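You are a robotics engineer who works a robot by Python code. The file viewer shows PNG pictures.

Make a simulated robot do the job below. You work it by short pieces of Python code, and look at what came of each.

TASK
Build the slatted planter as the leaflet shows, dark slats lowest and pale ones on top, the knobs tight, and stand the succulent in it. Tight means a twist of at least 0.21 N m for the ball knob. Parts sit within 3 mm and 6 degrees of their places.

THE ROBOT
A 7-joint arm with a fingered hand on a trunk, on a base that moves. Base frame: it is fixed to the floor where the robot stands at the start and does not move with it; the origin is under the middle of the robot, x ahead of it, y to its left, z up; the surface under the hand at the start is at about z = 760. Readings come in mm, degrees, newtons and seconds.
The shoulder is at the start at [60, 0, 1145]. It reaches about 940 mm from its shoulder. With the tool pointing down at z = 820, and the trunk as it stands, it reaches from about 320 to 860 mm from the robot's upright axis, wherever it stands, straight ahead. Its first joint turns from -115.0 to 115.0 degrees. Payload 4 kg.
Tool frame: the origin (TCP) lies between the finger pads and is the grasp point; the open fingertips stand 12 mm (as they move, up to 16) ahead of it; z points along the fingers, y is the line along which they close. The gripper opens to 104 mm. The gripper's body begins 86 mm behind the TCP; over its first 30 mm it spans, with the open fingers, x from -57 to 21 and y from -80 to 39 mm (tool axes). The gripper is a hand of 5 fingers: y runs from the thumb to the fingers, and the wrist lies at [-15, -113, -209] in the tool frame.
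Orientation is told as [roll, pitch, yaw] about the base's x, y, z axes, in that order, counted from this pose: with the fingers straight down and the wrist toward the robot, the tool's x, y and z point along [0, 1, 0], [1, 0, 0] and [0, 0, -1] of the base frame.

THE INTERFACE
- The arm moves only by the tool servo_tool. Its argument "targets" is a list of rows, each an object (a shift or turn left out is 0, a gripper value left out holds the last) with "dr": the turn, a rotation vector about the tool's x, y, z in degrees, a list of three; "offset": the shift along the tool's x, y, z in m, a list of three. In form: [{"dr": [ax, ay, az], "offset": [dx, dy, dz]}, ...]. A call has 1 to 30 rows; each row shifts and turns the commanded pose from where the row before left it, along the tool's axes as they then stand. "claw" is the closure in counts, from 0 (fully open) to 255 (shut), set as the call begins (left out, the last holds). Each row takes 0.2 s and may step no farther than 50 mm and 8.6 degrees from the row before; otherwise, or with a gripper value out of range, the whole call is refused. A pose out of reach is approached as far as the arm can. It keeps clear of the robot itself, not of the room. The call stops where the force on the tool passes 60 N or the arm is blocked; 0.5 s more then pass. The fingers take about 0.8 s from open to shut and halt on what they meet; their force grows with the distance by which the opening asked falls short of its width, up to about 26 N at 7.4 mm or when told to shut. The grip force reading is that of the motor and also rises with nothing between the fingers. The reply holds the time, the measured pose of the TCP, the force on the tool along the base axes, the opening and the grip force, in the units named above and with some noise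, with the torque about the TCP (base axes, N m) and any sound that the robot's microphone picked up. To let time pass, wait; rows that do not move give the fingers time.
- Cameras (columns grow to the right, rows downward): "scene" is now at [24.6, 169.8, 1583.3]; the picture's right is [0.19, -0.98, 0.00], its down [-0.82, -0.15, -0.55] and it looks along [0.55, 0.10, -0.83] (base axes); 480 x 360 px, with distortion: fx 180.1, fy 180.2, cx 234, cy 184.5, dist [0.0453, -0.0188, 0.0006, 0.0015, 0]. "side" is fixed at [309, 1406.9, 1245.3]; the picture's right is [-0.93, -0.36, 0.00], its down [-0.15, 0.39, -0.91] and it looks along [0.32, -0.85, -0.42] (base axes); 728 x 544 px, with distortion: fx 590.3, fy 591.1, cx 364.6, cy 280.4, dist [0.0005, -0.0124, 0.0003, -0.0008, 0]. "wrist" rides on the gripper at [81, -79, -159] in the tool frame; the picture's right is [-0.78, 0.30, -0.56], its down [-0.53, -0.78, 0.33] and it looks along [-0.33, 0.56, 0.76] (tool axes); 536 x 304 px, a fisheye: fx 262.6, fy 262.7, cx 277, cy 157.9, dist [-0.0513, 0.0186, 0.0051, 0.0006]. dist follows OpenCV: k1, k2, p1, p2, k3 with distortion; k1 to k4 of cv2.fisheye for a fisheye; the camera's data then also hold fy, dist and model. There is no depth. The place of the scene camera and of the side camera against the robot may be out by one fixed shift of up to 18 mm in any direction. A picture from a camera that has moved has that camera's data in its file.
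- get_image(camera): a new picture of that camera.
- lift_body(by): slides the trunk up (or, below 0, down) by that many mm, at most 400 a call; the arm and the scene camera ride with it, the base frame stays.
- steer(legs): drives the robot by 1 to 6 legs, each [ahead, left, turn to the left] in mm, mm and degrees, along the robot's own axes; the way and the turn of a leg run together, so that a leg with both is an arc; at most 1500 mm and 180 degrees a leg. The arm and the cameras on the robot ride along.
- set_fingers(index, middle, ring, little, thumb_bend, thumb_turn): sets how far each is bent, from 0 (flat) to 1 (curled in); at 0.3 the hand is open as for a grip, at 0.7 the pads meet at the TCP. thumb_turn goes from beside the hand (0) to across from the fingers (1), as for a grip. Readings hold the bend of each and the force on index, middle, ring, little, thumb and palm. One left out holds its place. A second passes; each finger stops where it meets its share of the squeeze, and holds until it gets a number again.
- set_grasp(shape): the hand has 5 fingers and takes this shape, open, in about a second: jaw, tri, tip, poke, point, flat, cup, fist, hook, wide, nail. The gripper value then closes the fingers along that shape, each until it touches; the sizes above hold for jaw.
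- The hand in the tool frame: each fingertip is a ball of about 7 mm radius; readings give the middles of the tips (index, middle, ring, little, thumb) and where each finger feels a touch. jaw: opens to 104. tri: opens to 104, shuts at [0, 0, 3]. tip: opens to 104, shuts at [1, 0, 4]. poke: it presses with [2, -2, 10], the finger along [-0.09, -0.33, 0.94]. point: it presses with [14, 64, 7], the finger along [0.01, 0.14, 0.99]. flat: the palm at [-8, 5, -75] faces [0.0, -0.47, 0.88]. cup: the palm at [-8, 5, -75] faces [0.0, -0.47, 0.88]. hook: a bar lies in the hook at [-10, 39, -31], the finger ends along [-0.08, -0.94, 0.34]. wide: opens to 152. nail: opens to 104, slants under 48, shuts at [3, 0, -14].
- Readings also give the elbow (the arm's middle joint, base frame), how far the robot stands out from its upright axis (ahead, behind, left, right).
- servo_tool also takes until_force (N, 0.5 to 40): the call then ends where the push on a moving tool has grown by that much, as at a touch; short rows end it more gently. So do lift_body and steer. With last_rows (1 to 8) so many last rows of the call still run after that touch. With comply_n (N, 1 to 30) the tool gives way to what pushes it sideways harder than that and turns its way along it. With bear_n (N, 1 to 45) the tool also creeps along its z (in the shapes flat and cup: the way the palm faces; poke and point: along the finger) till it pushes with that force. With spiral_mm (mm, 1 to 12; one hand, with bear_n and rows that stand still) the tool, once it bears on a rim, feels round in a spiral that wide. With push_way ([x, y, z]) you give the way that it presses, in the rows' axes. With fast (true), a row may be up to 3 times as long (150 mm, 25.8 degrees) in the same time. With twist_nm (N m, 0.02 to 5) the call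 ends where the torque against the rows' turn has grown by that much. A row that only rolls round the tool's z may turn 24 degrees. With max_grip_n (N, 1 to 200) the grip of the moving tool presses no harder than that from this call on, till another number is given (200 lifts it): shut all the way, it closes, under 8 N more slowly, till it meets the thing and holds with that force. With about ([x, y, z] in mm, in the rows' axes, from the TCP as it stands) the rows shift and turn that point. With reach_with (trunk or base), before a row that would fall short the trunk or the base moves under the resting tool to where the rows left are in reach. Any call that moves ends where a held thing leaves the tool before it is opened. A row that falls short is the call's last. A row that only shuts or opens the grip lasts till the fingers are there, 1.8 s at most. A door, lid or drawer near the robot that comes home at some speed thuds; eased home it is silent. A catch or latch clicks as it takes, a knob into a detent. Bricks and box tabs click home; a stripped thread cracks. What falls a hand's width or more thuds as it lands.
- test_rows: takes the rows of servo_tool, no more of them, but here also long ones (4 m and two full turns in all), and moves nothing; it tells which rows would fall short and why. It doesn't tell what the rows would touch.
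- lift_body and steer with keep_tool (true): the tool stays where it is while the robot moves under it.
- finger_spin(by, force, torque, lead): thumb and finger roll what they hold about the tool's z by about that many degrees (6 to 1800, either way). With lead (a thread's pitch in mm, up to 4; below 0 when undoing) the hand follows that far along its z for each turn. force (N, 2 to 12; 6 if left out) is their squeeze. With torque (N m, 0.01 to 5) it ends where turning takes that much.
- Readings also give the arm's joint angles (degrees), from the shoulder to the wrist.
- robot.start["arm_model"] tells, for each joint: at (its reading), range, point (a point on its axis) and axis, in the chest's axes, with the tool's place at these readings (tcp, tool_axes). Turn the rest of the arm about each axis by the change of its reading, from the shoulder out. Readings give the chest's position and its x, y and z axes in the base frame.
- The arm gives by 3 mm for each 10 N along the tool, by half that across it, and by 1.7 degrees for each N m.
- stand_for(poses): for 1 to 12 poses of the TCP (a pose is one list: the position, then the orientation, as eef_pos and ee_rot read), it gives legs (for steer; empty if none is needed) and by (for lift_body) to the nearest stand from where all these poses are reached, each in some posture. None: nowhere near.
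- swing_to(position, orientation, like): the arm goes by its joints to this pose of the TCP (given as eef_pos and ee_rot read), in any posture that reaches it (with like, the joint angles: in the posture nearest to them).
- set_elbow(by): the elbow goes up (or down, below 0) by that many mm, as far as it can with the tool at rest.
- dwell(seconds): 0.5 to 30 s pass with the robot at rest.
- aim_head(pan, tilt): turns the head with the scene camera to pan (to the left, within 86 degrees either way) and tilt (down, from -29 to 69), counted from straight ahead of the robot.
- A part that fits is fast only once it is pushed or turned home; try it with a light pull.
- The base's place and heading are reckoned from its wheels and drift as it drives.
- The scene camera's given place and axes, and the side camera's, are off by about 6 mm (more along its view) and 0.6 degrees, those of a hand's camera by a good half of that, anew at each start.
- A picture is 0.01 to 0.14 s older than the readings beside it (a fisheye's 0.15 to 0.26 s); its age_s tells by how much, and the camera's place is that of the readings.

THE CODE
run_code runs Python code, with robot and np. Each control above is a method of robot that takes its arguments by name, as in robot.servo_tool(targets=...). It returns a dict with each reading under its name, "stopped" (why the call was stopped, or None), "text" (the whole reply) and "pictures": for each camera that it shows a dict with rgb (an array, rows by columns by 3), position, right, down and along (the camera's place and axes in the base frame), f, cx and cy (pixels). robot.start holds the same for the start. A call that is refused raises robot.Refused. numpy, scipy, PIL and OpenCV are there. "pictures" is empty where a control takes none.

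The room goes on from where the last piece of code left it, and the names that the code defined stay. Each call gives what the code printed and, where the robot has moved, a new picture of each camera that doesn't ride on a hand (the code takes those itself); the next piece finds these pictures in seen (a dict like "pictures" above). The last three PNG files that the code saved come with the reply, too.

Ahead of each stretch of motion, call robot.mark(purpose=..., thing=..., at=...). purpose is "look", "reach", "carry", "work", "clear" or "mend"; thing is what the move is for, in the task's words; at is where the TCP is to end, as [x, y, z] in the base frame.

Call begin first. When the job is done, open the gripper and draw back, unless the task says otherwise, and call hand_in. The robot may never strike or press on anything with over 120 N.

Request:
begin()

```text
The code runs in /workdir/runs/start0.
time_s: 0.0
eef_pos: [551.5, 58.0, 1012.7]
ee_rot: [-0.1, 0.1, 0.0]
wrist_force: [0.5, -0.3, -0.6]
ft_torque: [-0.03, -0.01, -0.01]
width: 103.5
grasp_force: 0.0
shape: jaw
bend: [0.3, 0.3, 0.3, 0.3, 0.3, 0.97]
finger forces: [0.1, 0.0, 0.0, 0.1, 0.0, 0.1]
fingertips: [[6.2, 58.2, 2.9], [-11.1, 58.9, 3.7], [-27.9, 59.3, -0.7], [-42.8, 56.8, -19.0], [0.7, -58.5, 2.1]]
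joint angles: [-20.4, 22.8, -16.6, 113.0, 14.1, 8.4, -6.2]
elbow: [188.8, 47.8, 1467.6]
trunk travel left (down, up): [-725.0, 265.0]
robot x, y, heading: [1.8, 2.3, 0.1]
stands out: [627.0, 276.0, 276.0, 276.0]
chest position: [1.8, 0.7, 1145.4]
chest axes: [[1.0, 0.0, -0.0013], [0.0, 1.0, -0.0009], [0.0013, 0.0009, 1.0]]
head pan, tilt: [10.7, 56.2]
at 0 s; pictures: scene, side
```

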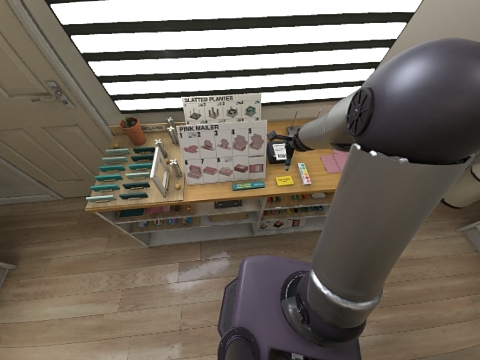

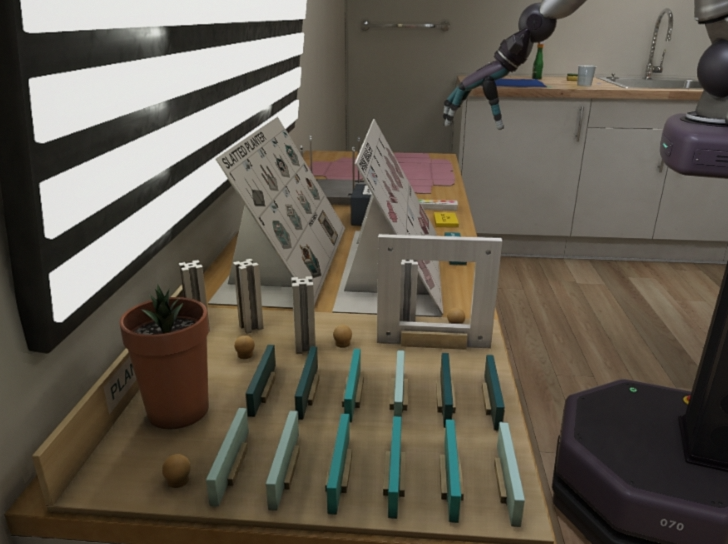

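```python
from PIL import Image
import cv2, json
print(robot.start.keys())
for k,v in robot.start['pictures'].items():
    print(k,{a:(b if a!='rgb' else b.shape) for a,b in v.items()})
print(robot.start['arm_model'])
def save(img,name,box=None,s=3):
    im=Image.fromarray(np.asarray(img).astype(np.uint8))
    if box: im=im.crop(box)
    im=im.resize((int(im.width*s),int(im.height*s)),Image.LANCZOS)
    im.save(name)
P=robot.start['pictures']
save(P['scene']['rgb'],'a.png',(70,80,350,230),5)
save(P['side']['rgb'],'b.png',(0,100,560,544),2.5)
w=robot.get_image(camera='wrist')
print(w.keys()); print(w['text'])
save(w['pictures']['wrist']['rgb'],'c.png',None,2.5)
```

```text
dict_keys(['stopped', 'text', 'time_s', 'eef_pos', 'ee_rot', 'wrist_force', 'ft_torque', 'width', 'grasp_force', 'shape', 'bend', 'finger forces', 'fingertips', 'joint angles', 'elbow', 'trunk travel left (down, up)', 'robot x, y, heading', 'stands out', 'chest position', 'chest axes', 'head pan, tilt', 'pictures', 'arm_model'])
scene {'position': array([  24.6,  169.8, 1583.3]), 'right': array([ 1.852e-01, -9.827e-01,  6.000e-04]), 'down': array([-0.8176, -0.1545, -0.5547]), 'along': array([ 0.5452,  0.1022, -0.832 ]), 'f': 180.1, 'cx': 234.0, 'cy': 184.5, 'fy': 180.2, 'dist': array([ 0.0453, -0.0188,  0.0006,  0.0015,  0.    ]), 'model': 'radial', 'age_s': 0.082, 'rgb': (360, 480, 3)}
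wrist {'position': array([ 472.7,  138.3, 1171.5]), 'right': array([ 0.2976, -0.7749,  0.5578]), 'down': array([-0.7766, -0.5363, -0.3306]), 'along': array([ 0.5552, -0.3347, -0.7613]), 'f': 262.6, 'cx': 277.0, 'cy': 157.9, 'fy': 262.7, 'dist': array([-0.0513,  0.0186,  0.0051,  0.0006]), 'model': 'fisheye', 'age_s': 0.199, 'rgb': (304, 536, 3)}
side {'position': array([ 309. , 1406.9, 1245.3]), 'right': array([-0.9348, -0.3552,  0.    ]), 'down': array([-0.1485,  0.3907, -0.9084]), 'along': array([ 0.3227, -0.8492, -0.418 ]), 'f': 590.3, 'cx': 364.6, 'cy': 280.4, 'fy': 591.1, 'dist': array([ 0.0005, -0.0124,  0.0003, -0.0008,  0.    ]), 'model': 'radial', 'age_s': 0.091, 'rgb': (544, 728, 3)}
{'at': [-20.39, 22.82, -16.59, 112.97, 14.14, 8.44, -6.16], 'range': [[-112.0, 112.0], [-18.0, 155.0], [-147.0, 147.0], [2.0, 152.0], [-164.0, 164.0], [-115.0, 115.0], [-172.0, 172.0]], 'point': [[58.7, -0.9, -99.8], [58.5, -1.0, 0.2], [96.6, 13.1, 97.0], [185.4, 46.0, 323.0], [265.2, 44.3, 244.5], [434.9, 40.7, 77.6], [477.1, 40.8, 21.8]], 'axis': [[0.0013, 0.0009, -1.0], [-0.3485, 0.9373, 0.0004], [0.3624, 0.1343, 0.9223], [-0.0872, 0.9901, -0.11], [0.713, -0.0151, -0.701], [0.0855, 0.9942, 0.0655], [0.603, 0.0007, -0.7977]], 'slides': [False, False, False, False, False, False, False], 'tcp': [548.7, 55.9, -131.4], 'tool_axes': [[-0.0001, 1.0, 0.0009], [1.0, 0.0001, 0.0015], [0.0015, 0.0009, -1.0]]}
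dict_keys(['stopped', 'text', 'taken', 'pictures'])
taken
at 0 s; pictures: a.png, b.png, c.png
```

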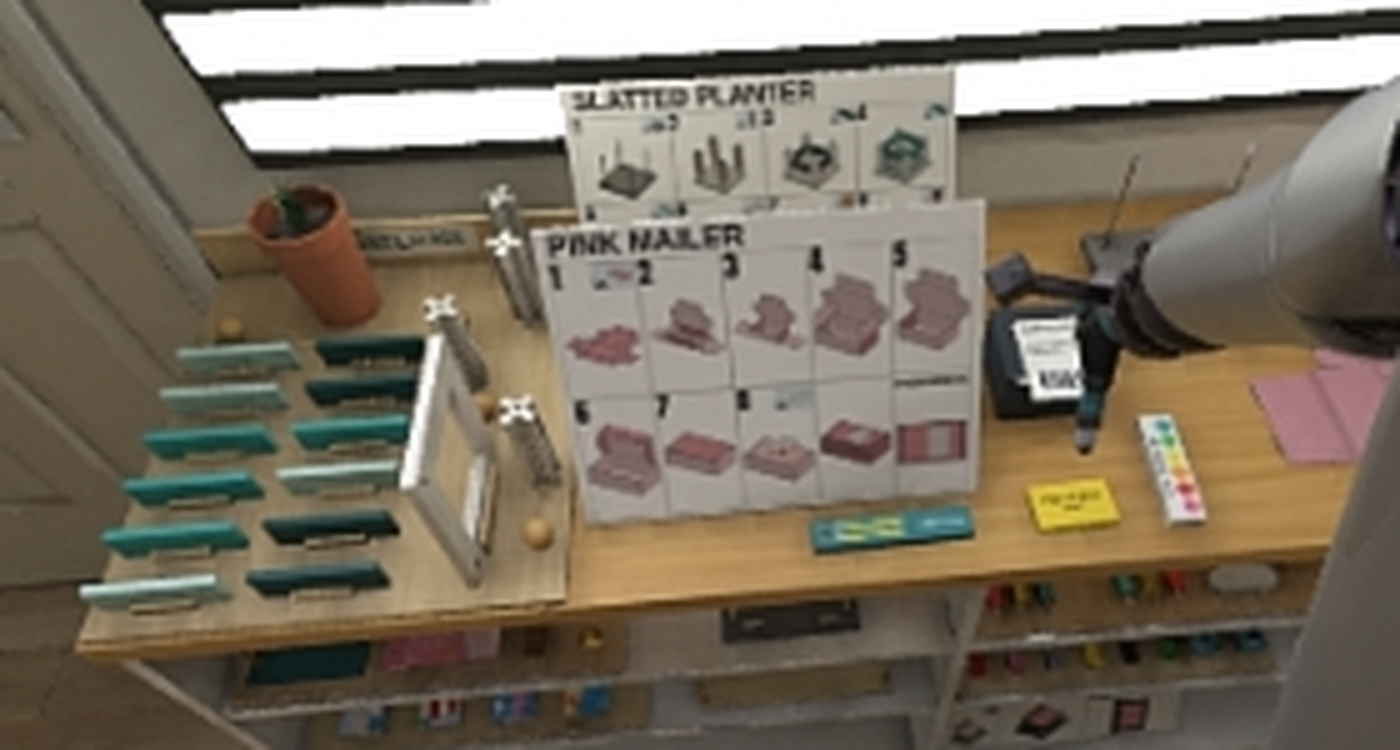

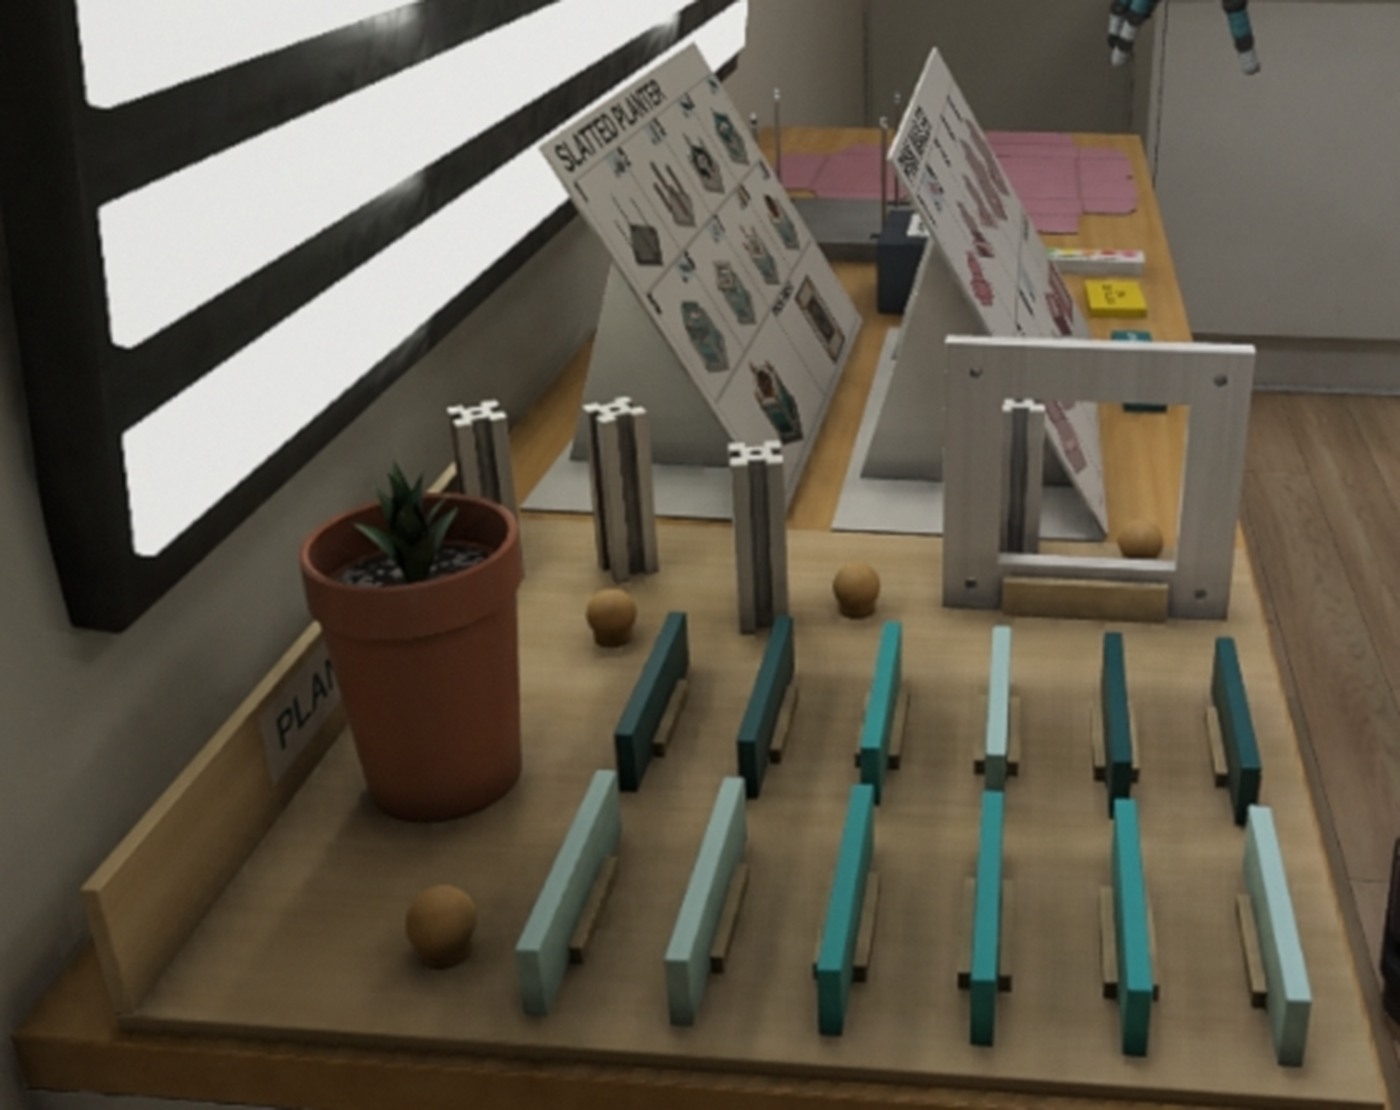

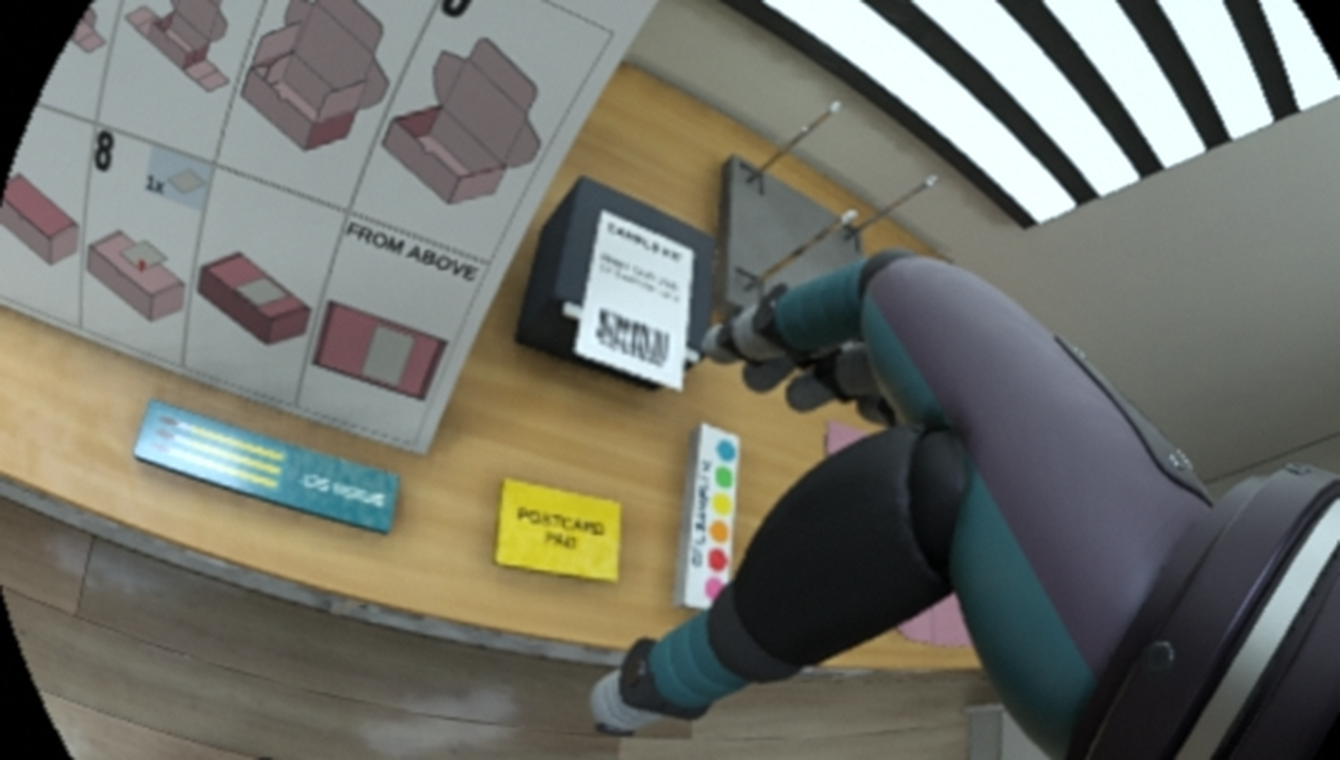

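```python
from scipy.spatial.transform import Rotation as Rot
from scipy.optimize import least_squares
def camR(c): return np.array([c['right'],c['down'],c['along']])
def camK(c): return np.array([[c['f'],0,c['cx']],[0,c['fy'],c['cy']],[0,0,1.]])
def proj(c,X):
    X=np.atleast_2d(np.asarray(X,float))
    p=(X-c['position'])@camR(c).T
    d=np.asarray(c['dist'],float)
    if c['model']=='fisheye':
        r=np.hypot(p[:,0],p[:,1]); th=np.arctan2(r,p[:,2])
        thd=th*(1+d[0]*th**2+d[1]*th**4+d[2]*th**6+d[3]*th**8)
        s=thd/np.maximum(r,1e-9)
        x=p[:,0]*s;y=p[:,1]*s
    else:
        a=p[:,0]/p[:,2]; b=p[:,1]/p[:,2]; r2=a*a+b*b
        k=1+d[0]*r2+d[1]*r2**2+d[4]*r2**3
        x=a*k+2*d[2]*a*b+d[3]*(r2+2*a*a); y=b*k+d[2]*(r2+2*b*b)+2*d[3]*a*b
    return np.c_[x*c['f']+c['cx'],y*c['fy']+c['cy']]
def ray(c,uv):
    uv=np.atleast_2d(np.asarray(uv,float))
    d=np.asarray(c['dist'],float)
    if c['model']=='fisheye':
        x=(uv[:,0]-c['cx'])/c['f']; y=(uv[:,1]-c['cy'])/c['fy']
        thd=np.hypot(x,y); th=thd.copy()
        for i in range(20):
            f=th*(1+d[0]*th**2+d[1]*th**4+d[2]*th**6+d[3]*th**8)-thd
            th-=f/(1+3*d[0]*th**2+5*d[1]*th**4+7*d[2]*th**6+9*d[3]*th**8)
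        s=np.sin(th)/np.maximum(thd,1e-9)
        v=np.c_[x*s,y*s,np.cos(th)]
    else:
        u=cv2.undistortPointsIter(uv.reshape(-1,1,2),camK(c),d,None,None,(3,50,1e-9)).reshape(-1,2)
        v=np.c_[u,np.ones(len(u))]
    v=v@camR(c); return v/np.linalg.norm(v,axis=1,keepdims=True)
def onz(c,uv,z):
    v=ray(c,uv); t=(z-c['position'][2])/v[:,2]
    return c['position']+v*t[:,None]
def tri(obs):
    A=np.zeros((3,3));b=np.zeros(3)
    for c,uv in obs:
        v=ray(c,uv)[0]; M=np.eye(3)-np.outer(v,v); A+=M; b+=M@c['position']
    X=np.linalg.solve(A,b)
    return X,[np.round(proj(c,X)[0]-uv,1).tolist() for c,uv in obs]
def grab(cam,n=1):
    L=[robot.get_image(camera=cam)['pictures'][cam] for i in range(n)]
    c=dict(L[-1]); c['rgb']=np.mean([l['rgb'].astype(float) for l in L],0)
    for k in ['position','right','down','along']:
        c[k]=np.mean([l[k] for l in L],0)
    return c
np.set_printoptions(precision=2,suppress=True,linewidth=160)
side0=grab('side',12); scene0=grab('scene',12); wrist0=grab('wrist',6)
src=np.float32([[542/2.5,100+148/2.5],[696/2.5,100+43/2.5],[862/2.5,100+320/2.5],[787/2.5,100+515/2.5]])
H=cv2.getPerspectiveTransform(src,np.float32([[0,0],[1200,0],[1200,1000],[0,1000]]))
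o=cv2.warpPerspective(side0['rgb'].astype(np.float32),H,(1200,1000),flags=cv2.INTER_LANCZOS4)
save(np.clip(o*1.5,0,255),'a.png',None,1)
save(np.clip(side0['rgb']*1.4,0,255),'b.png',(210,110,400,310),6)
```

```text
at 0 s; pictures: a.png, b.png
```

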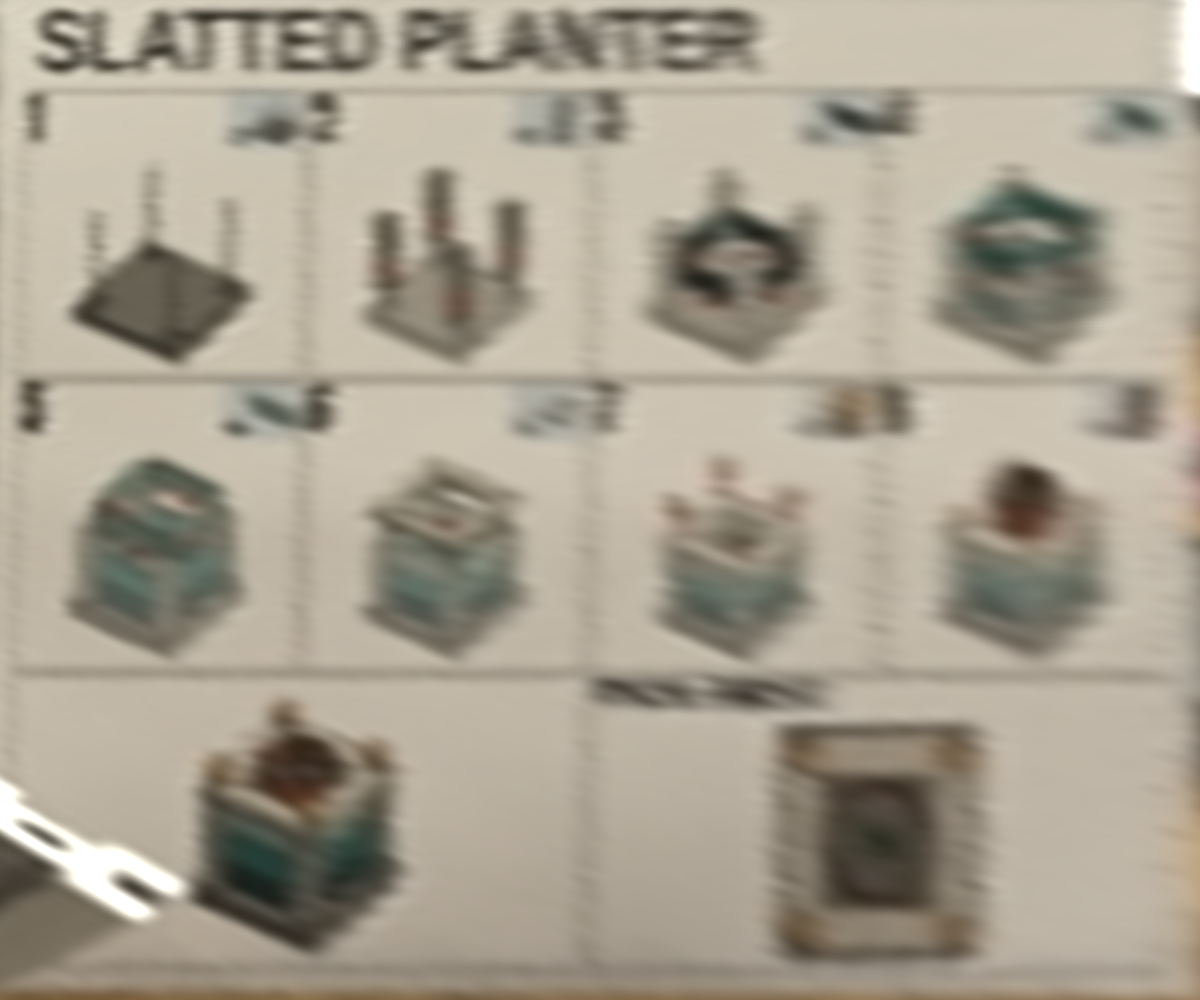

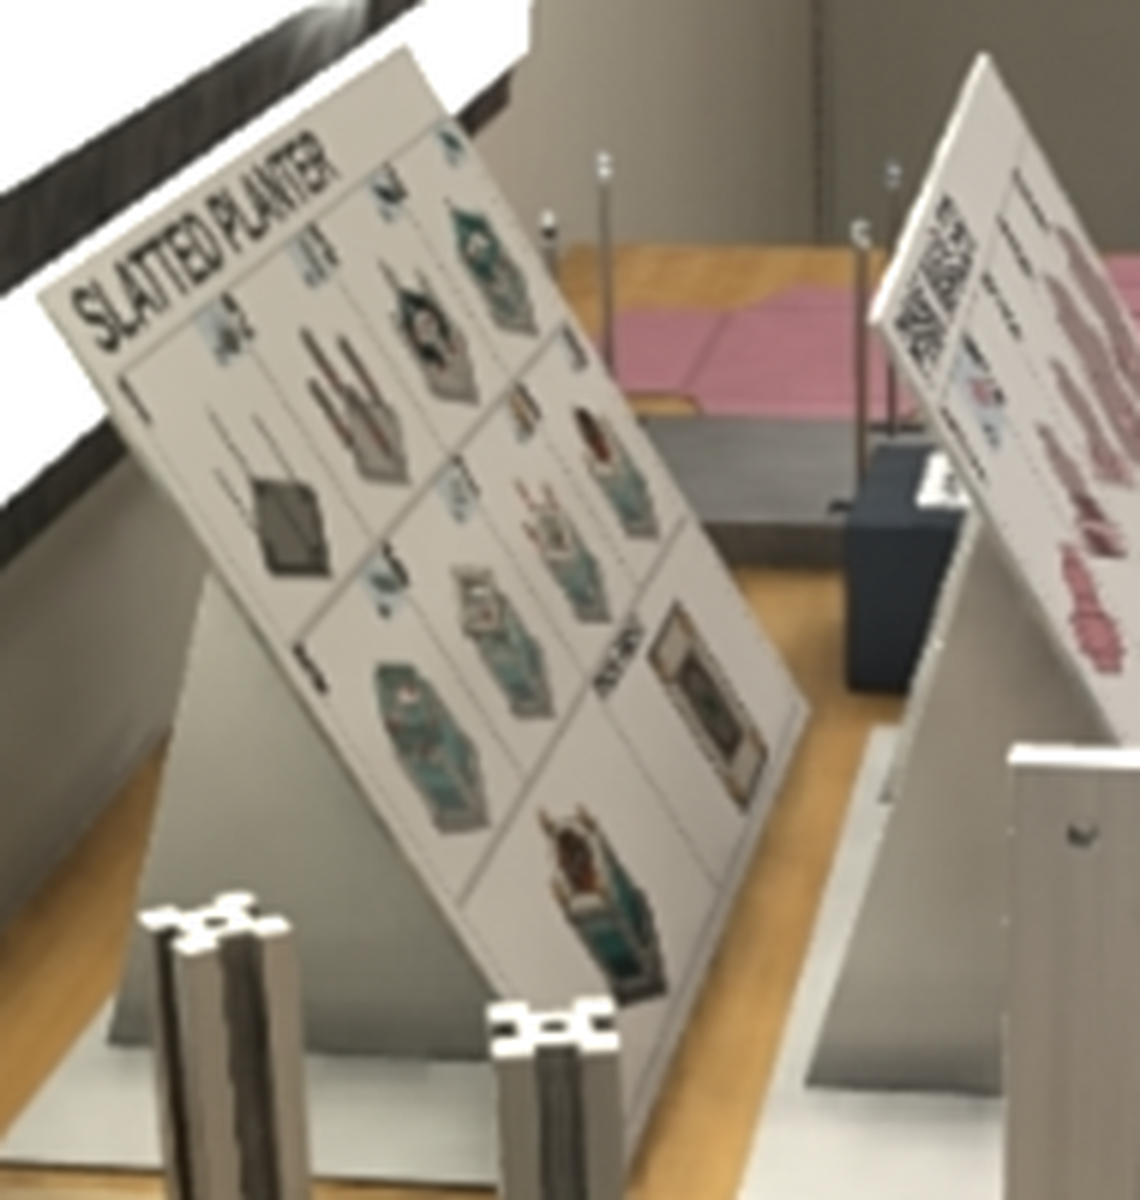

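```python
def gridsave(img,name,box,s=6,step=10,gain=1.0):
    from PIL import ImageDraw
    im=Image.fromarray(np.clip(np.asarray(img)*gain,0,255).astype(np.uint8)).crop(box)
    im=im.resize((int(im.width*s),int(im.height*s)),Image.BICUBIC)
    d=ImageDraw.Draw(im)
    for u in range(-(-box[0]//step)*step,box[2],step):
        x=(u-box[0]+0.5)*s; d.line([(x,0),(x,8)],fill=(255,0,0)); d.text((x+2,8),str(u),fill=(255,255,0))
        for v in range(-(-box[1]//step)*step,box[3],step):
            y=(v-box[1]+0.5)*s; d.ellipse([x-1,y-1,x+1,y+1],fill=(255,0,0))
    for v in range(-(-box[1]//step)*step,box[3],step):
        y=(v-box[1]+0.5)*s; d.line([(0,y),(8,y)],fill=(255,0,0)); d.text((10,y-5),str(v),fill=(255,255,0))
    im.save(name)
def ortho(c,name,z,xr,yr,s=1.0,step=50,gain=1.0,ret=False):
    # picture: up = +x, left = +y
    from PIL import ImageDraw
    xs=np.arange(xr[1],xr[0],-1/s); ys=np.arange(yr[1],yr[0],-1/s)
    Y,X=np.meshgrid(ys,xs)
    Pw=np.c_[X.ravel(),Y.ravel(),np.full(X.size,z)]
    uv=proj(c,Pw).astype(np.float32)
    bad=((Pw-c['position'])@c['along'])<=0
    uv[bad]=-10
    o=cv2.remap(c['rgb'].astype(np.float32),uv[:,0].reshape(X.shape),uv[:,1].reshape(X.shape),cv2.INTER_CUBIC)
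    if ret: return o
    im=Image.fromarray(np.clip(o*gain,0,255).astype(np.uint8)); d=ImageDraw.Draw(im)
    for y in range(int(np.ceil(yr[0]/step)*step),int(yr[1]),step):
        px=(yr[1]-y)*s; d.text((px+2,2),str(y),fill=(255,255,0))
        for x in range(int(np.ceil(xr[0]/step)*step),int(xr[1]),step):
            py=(xr[1]-x)*s; d.ellipse([px-1.5,py-1.5,px+1.5,py+1.5],fill=(255,0,0))
    for x in range(int(np.ceil(xr[0]/step)*step),int(xr[1]),step):
        d.text((2,(xr[1]-x)*s-5),str(x),fill=(255,255,0))
    im.save(name)
ortho(scene0,'a.png',760,(300,1100),(-700,1000),0.9,100)
ortho(side0,'b.png',760,(300,1100),(-700,1000),0.9,100,1.3)
gridsave(scene0['rgb'],'c.png',(80,105,200,215),10)
```

```text
at 0 s; pictures: a.png, b.png, c.png
```

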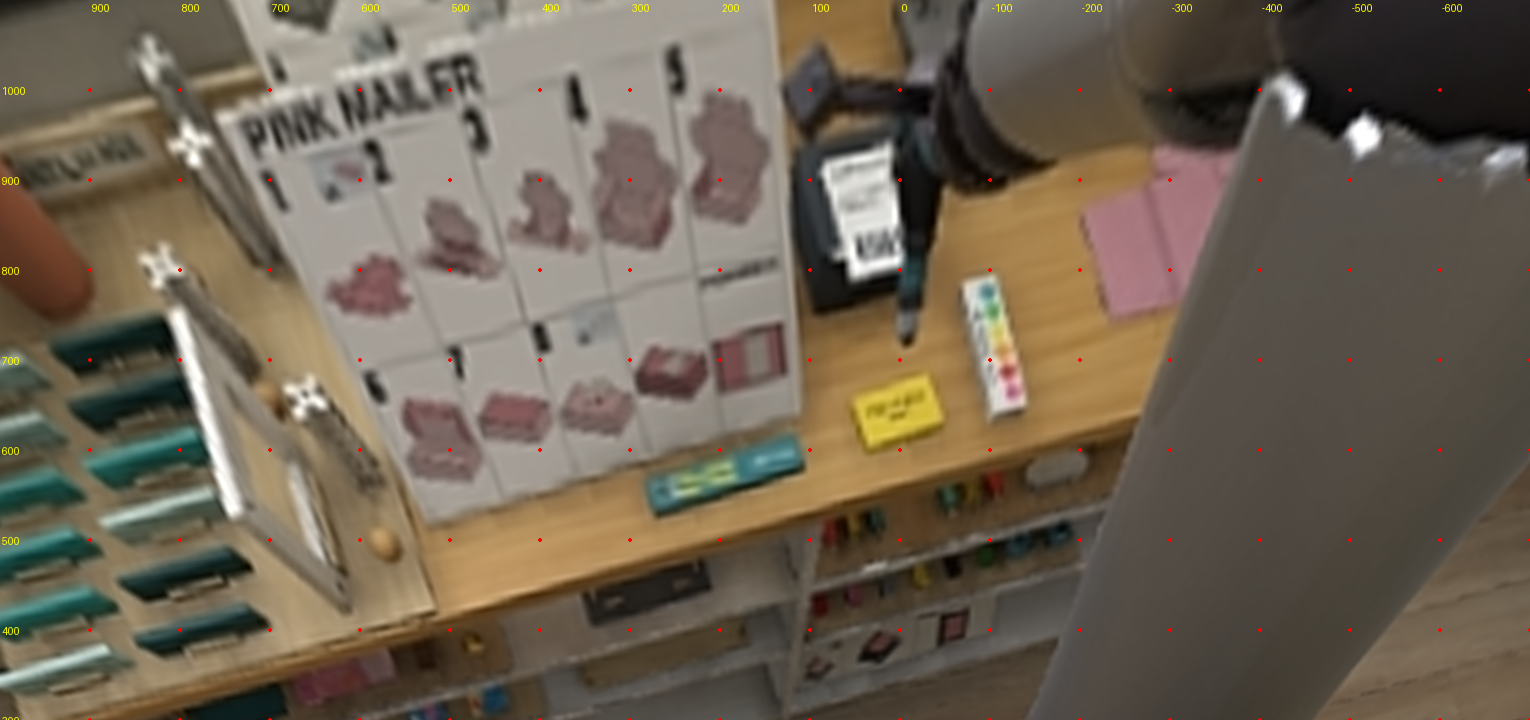

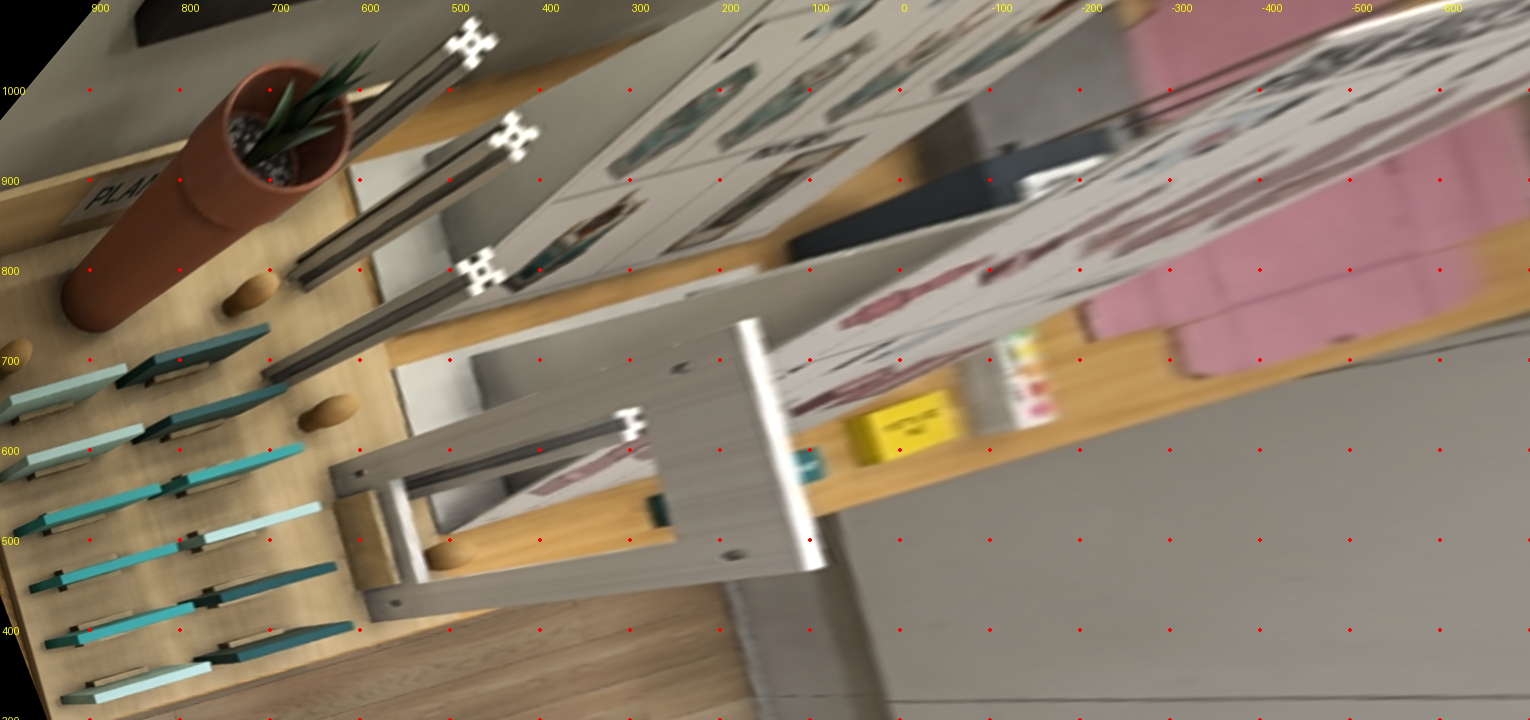

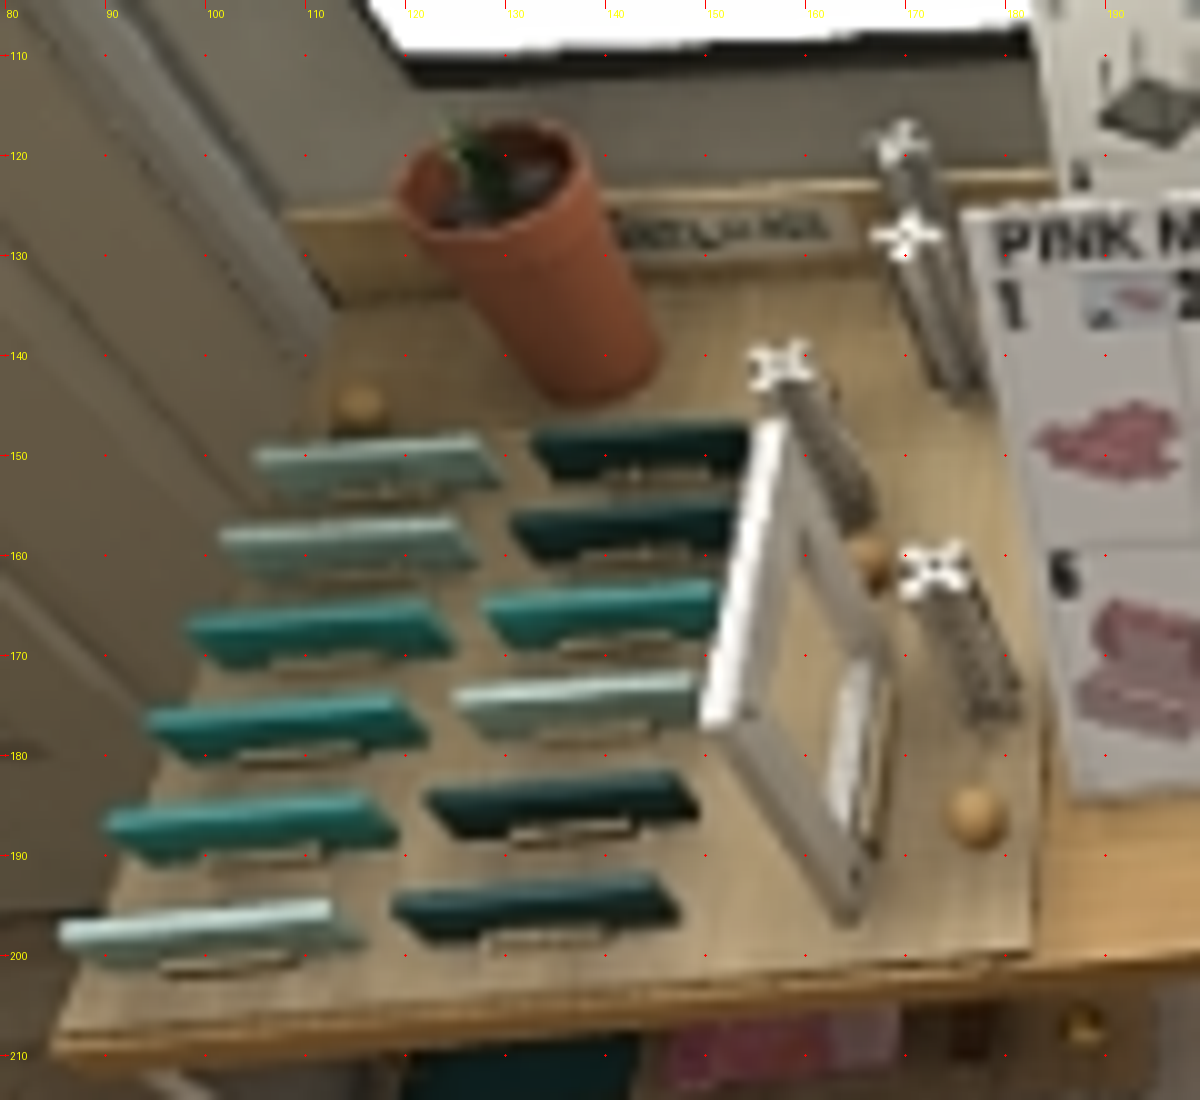

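```python
gridsave(wrist0['rgb'],'a.png',(270,25,400,145),9)
gridsave(side0['rgb'],'b.png',(280,120,400,220),10,gain=1.3)
gridsave(side0['rgb'],'c.png',(160,220,520,440),4,20,gain=1.3)
```

```text
at 0 s; pictures: a.png, b.png, c.png
```

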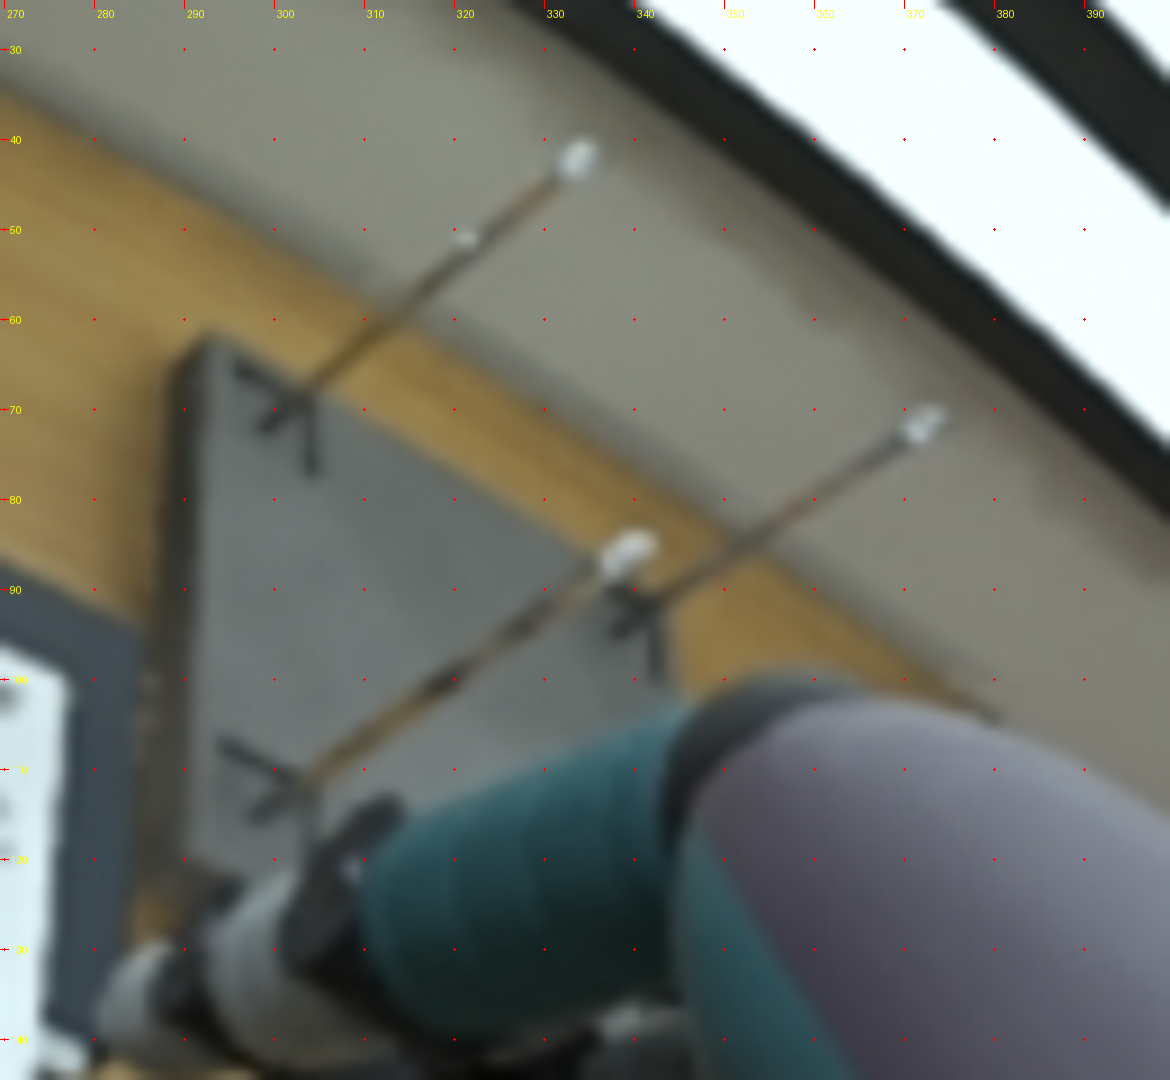

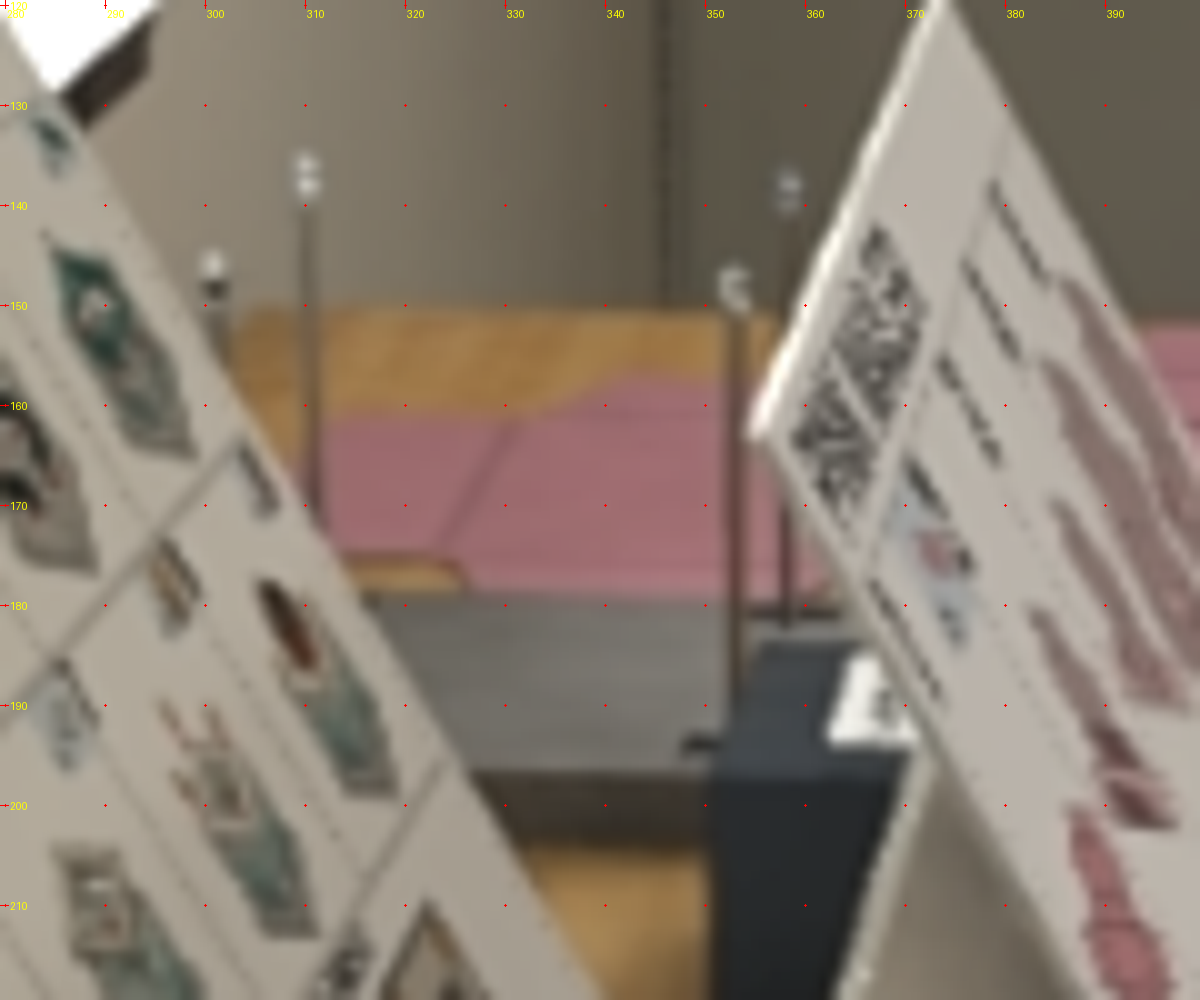

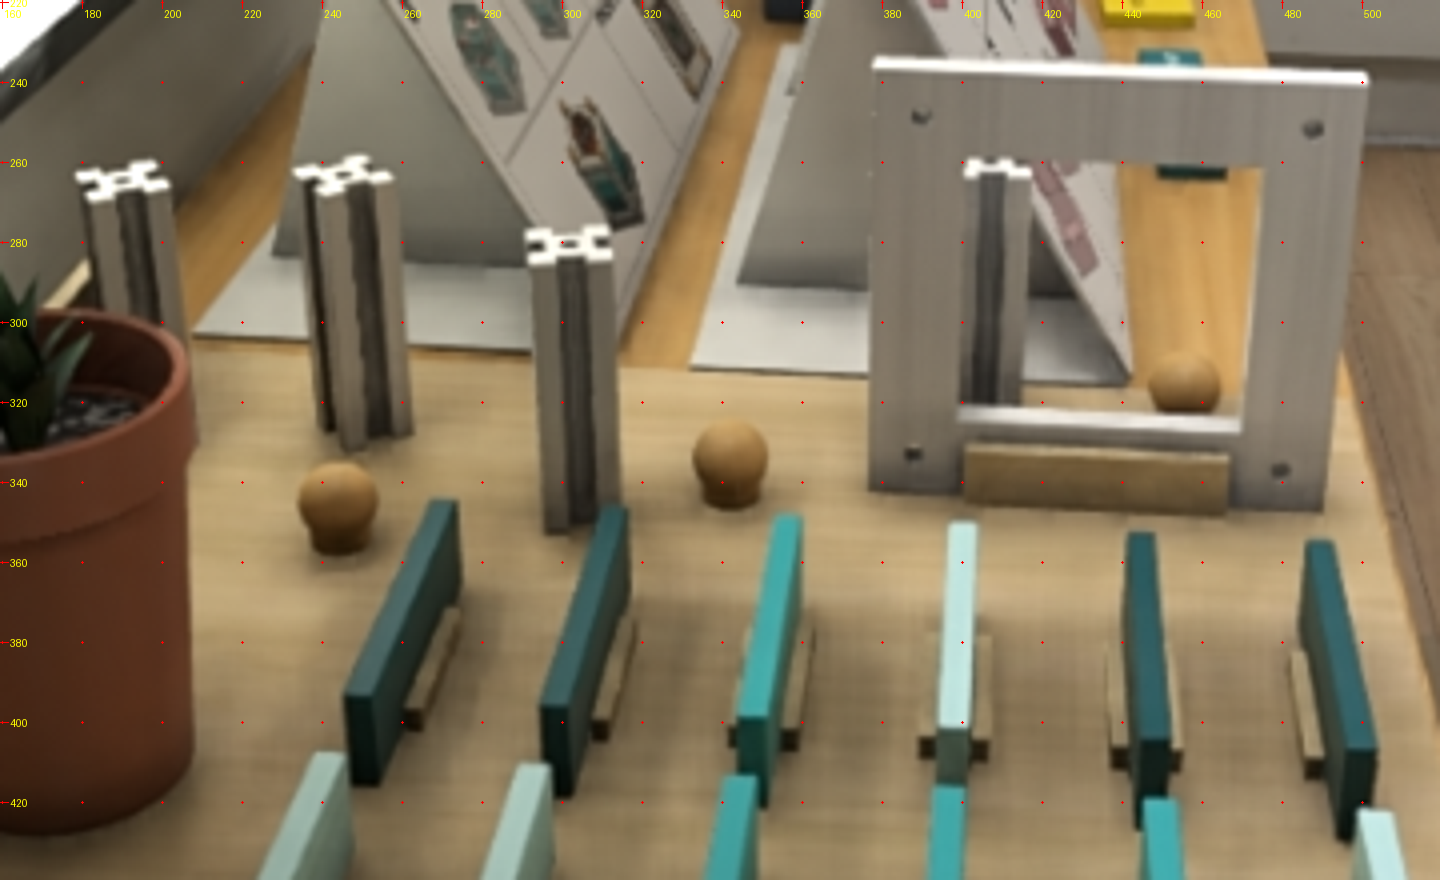

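```python
for n,a,b in [('rod BL',(333.8,42.2),(300.8,146.8)),('rod BR',(372.2,71.7),(310.1,137.2)),('rod FL',(339.2,85.8),(353,148.3))]:
    print(n,tri([(wrist0,a),(side0,b)]))
for n,a,b in [('postA',(169.7,119),(190.3,264.3)),('postB',(170.2,128.2),(245.3,263)),('postC',(157.7,141),(301.7,280.3)),('postD',(173,161.5),(409,261.3)),
   ('knob1',(177.2,186),(455.5,316)),('knob2',(166.5,160.5),(342,333.8)),('knob4',(115.5,145),(176.4,470)),
   ('frameTN',(150,176.5),(501,240.5)),('frameTF',(155.3,146.8),(377.6,236.7)),('frameBN',(164,196.7),(490,346.8)),
   ('slat dark near top, left end',(118.8,195),(499.5,406.5)),('slat dark near top right',(144,192.7),(489.3,355)),
   ('pot top',(128.5,122.5),(165,316)),('leaflet P TL',(176,125.5),(355.5,163)),('leaflet S TL',(182,97.5),(216.5,159)),('leaflet S TR',(261,93.5),(277.5,117.5)),('leaflet P TR',(267,120),(373.8,119))]:
    print(n,tri([(scene0,a),(side0,b)]))
print(onz(scene0,[(85,208),(182.7,199.5),(330,189)],760))
print(onz(side0,[(8,512),(555,543),(457,153),(300,151)],760))
```

```text
rod BL (array([1027.36,   -4.91,  912.2 ]), [[-0.3, 0.3], [-0.2, -0.3]])
rod BR (array([1065.75, -141.6 ,  910.15]), [[-0.3, 0.3], [-0.2, -0.4]])
rod FL (array([894.58, -46.22, 910.18]), [[-0.3, 0.4], [-0.2, -0.3]])
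postA (array([861.98, 719.05, 891.67]), [[0.1, 1.1], [-2.6, -3.1]])
postB (array([784.5 , 685.71, 891.85]), [[0.0, 1.0], [-2.4, -2.9]])
postC (array([673.57, 713.44, 891.66]), [[-0.0, 0.9], [-2.4, -2.5]])
postD (array([552.57, 581.73, 888.04]), [[-0.2, 1.2], [-2.8, -2.6]])
knob1 (array([475.61, 557.54, 790.91]), [[-0.2, 0.6], [-1.6, -1.2]])
knob2 (array([627.3 , 677.78, 792.81]), [[-0.1, 0.8], [-2.4, -2.2]])
knob4 (array([ 679.13, 1017.79,  797.92]), [[-0.1, 1.1], [-4.5, -4.4]])
frameTN (array([408.81, 610.9 , 950.6 ]), [[-0.2, 0.7], [-2.0, -1.4]])
frameTF (array([576.37, 660.35, 952.79]), [[-0.1, 1.0], [-2.3, -2.4]])
frameBN (array([409.62, 608.02, 775.23]), [[-0.2, 0.7], [-2.0, -1.3]])
slat dark near top, left end (array([364.25, 807.02, 812.25]), [[-0.1, 0.1], [-0.4, -0.3]])
slat dark near top right (array([397.42, 693.68, 811.93]), [[-0.1, 0.3], [-1.2, -0.7]])
pot top (array([755.3 , 911.27, 917.7 ]), [[0.1, 1.1], [-3.4, -3.8]])
leaflet P TL (array([ 650.11,  560.58, 1032.15]), [[0.0, 1.5], [-2.7, -3.4]])
leaflet S TL (array([ 870.89,  609.06, 1031.4 ]), [[0.2, 1.5], [-2.5, -3.8]])
leaflet S TR (array([ 982.42,  202.13, 1030.46]), [[-0.1, 2.1], [-2.4, -4.0]])
leaflet P TR (array([ 769.45,  150.72, 1029.73]), [[-0.2, 1.8], [-2.1, -3.1]])
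[[ 289.43  972.62  760.  ]
 [ 422.84  515.34  760.  ]
 [ 630.99 -237.74  760.  ]]
[[ 828.99 1105.45  760.  ]
 [ 282.16  940.33  760.  ]
 [ 764.09 -754.19  760.  ]
 [1322.14 -577.19  760.  ]]
at 0 s; pictures: none, as the robot has not moved
```

```python
import time
R0=np.array([[0,1,0],[1,0,0],[0,0,-1.]]).T
def rpy2R(e): return Rot.from_euler('xyz',e,degrees=True).as_matrix()@R0
def R2rpy(R): return Rot.from_matrix(R@R0.T).as_euler('xyz',degrees=True)
def Rz(a): return Rot.from_euler('z',a,degrees=True).as_matrix()
def Rx(a): return Rot.from_euler('x',a,degrees=True).as_matrix()
def Ry(a): return Rot.from_euler('y',a,degrees=True).as_matrix()
TH0=16.2
def uv0(X):
    X=np.atleast_2d(X); return X@Rz(TH0)
print('floor edge',uv0(onz(scene0,[(148,247),(200,242),(320,230)],0)))
print('table edge',uv0(onz(scene0,[(85,208),(182.7,201),(330,189)],760)))
gridsave(scene0['rgb'],'a.png',(80,170,360,360),5,20,1.3)
gridsave(side0['rgb'],'b.png',(0,150,260,544),3.3,20,1.4)
print(robot.start['text'])
```

```text
floor edge [[ 557.22  842.95    0.  ]
 [ 553.85  404.96    0.  ]
 [ 561.41 -664.7     0.  ]]
table edge [[ 549.29  853.26  760.  ]
 [ 540.92  376.36  760.  ]
 [ 539.61 -404.34  760.  ]]
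time_s: 0.0
eef_pos: [551.5, 58.0, 1012.7]
ee_rot: [-0.1, 0.1, 0.0]
wrist_force: [0.5, -0.3, -0.6]
ft_torque: [-0.03, -0.01, -0.01]
width: 103.5
grasp_force: 0.0
shape: jaw
bend: [0.3, 0.3, 0.3, 0.3, 0.3, 0.97]
finger forces: [0.1, 0.0, 0.0, 0.1, 0.0, 0.1]
fingertips: [[6.2, 58.2, 2.9], [-11.1, 58.9, 3.7], [-27.9, 59.3, -0.7], [-42.8, 56.8, -19.0], [0.7, -58.5, 2.1]]
joint angles: [-20.4, 22.8, -16.6, 113.0, 14.1, 8.4, -6.2]
elbow: [188.8, 47.8, 1467.6]
trunk travel left (down, up): [-725.0, 265.0]
robot x, y, heading: [1.8, 2.3, 0.1]
stands out: [627.0, 276.0, 276.0, 276.0]
chest position: [1.8, 0.7, 1145.4]
chest axes: [[1.0, 0.0, -0.0013], [0.0, 1.0, -0.0009], [0.0013, 0.0009, 1.0]]
head pan, tilt: [10.7, 56.2]
at 0 s; pictures: a.png, b.png
```

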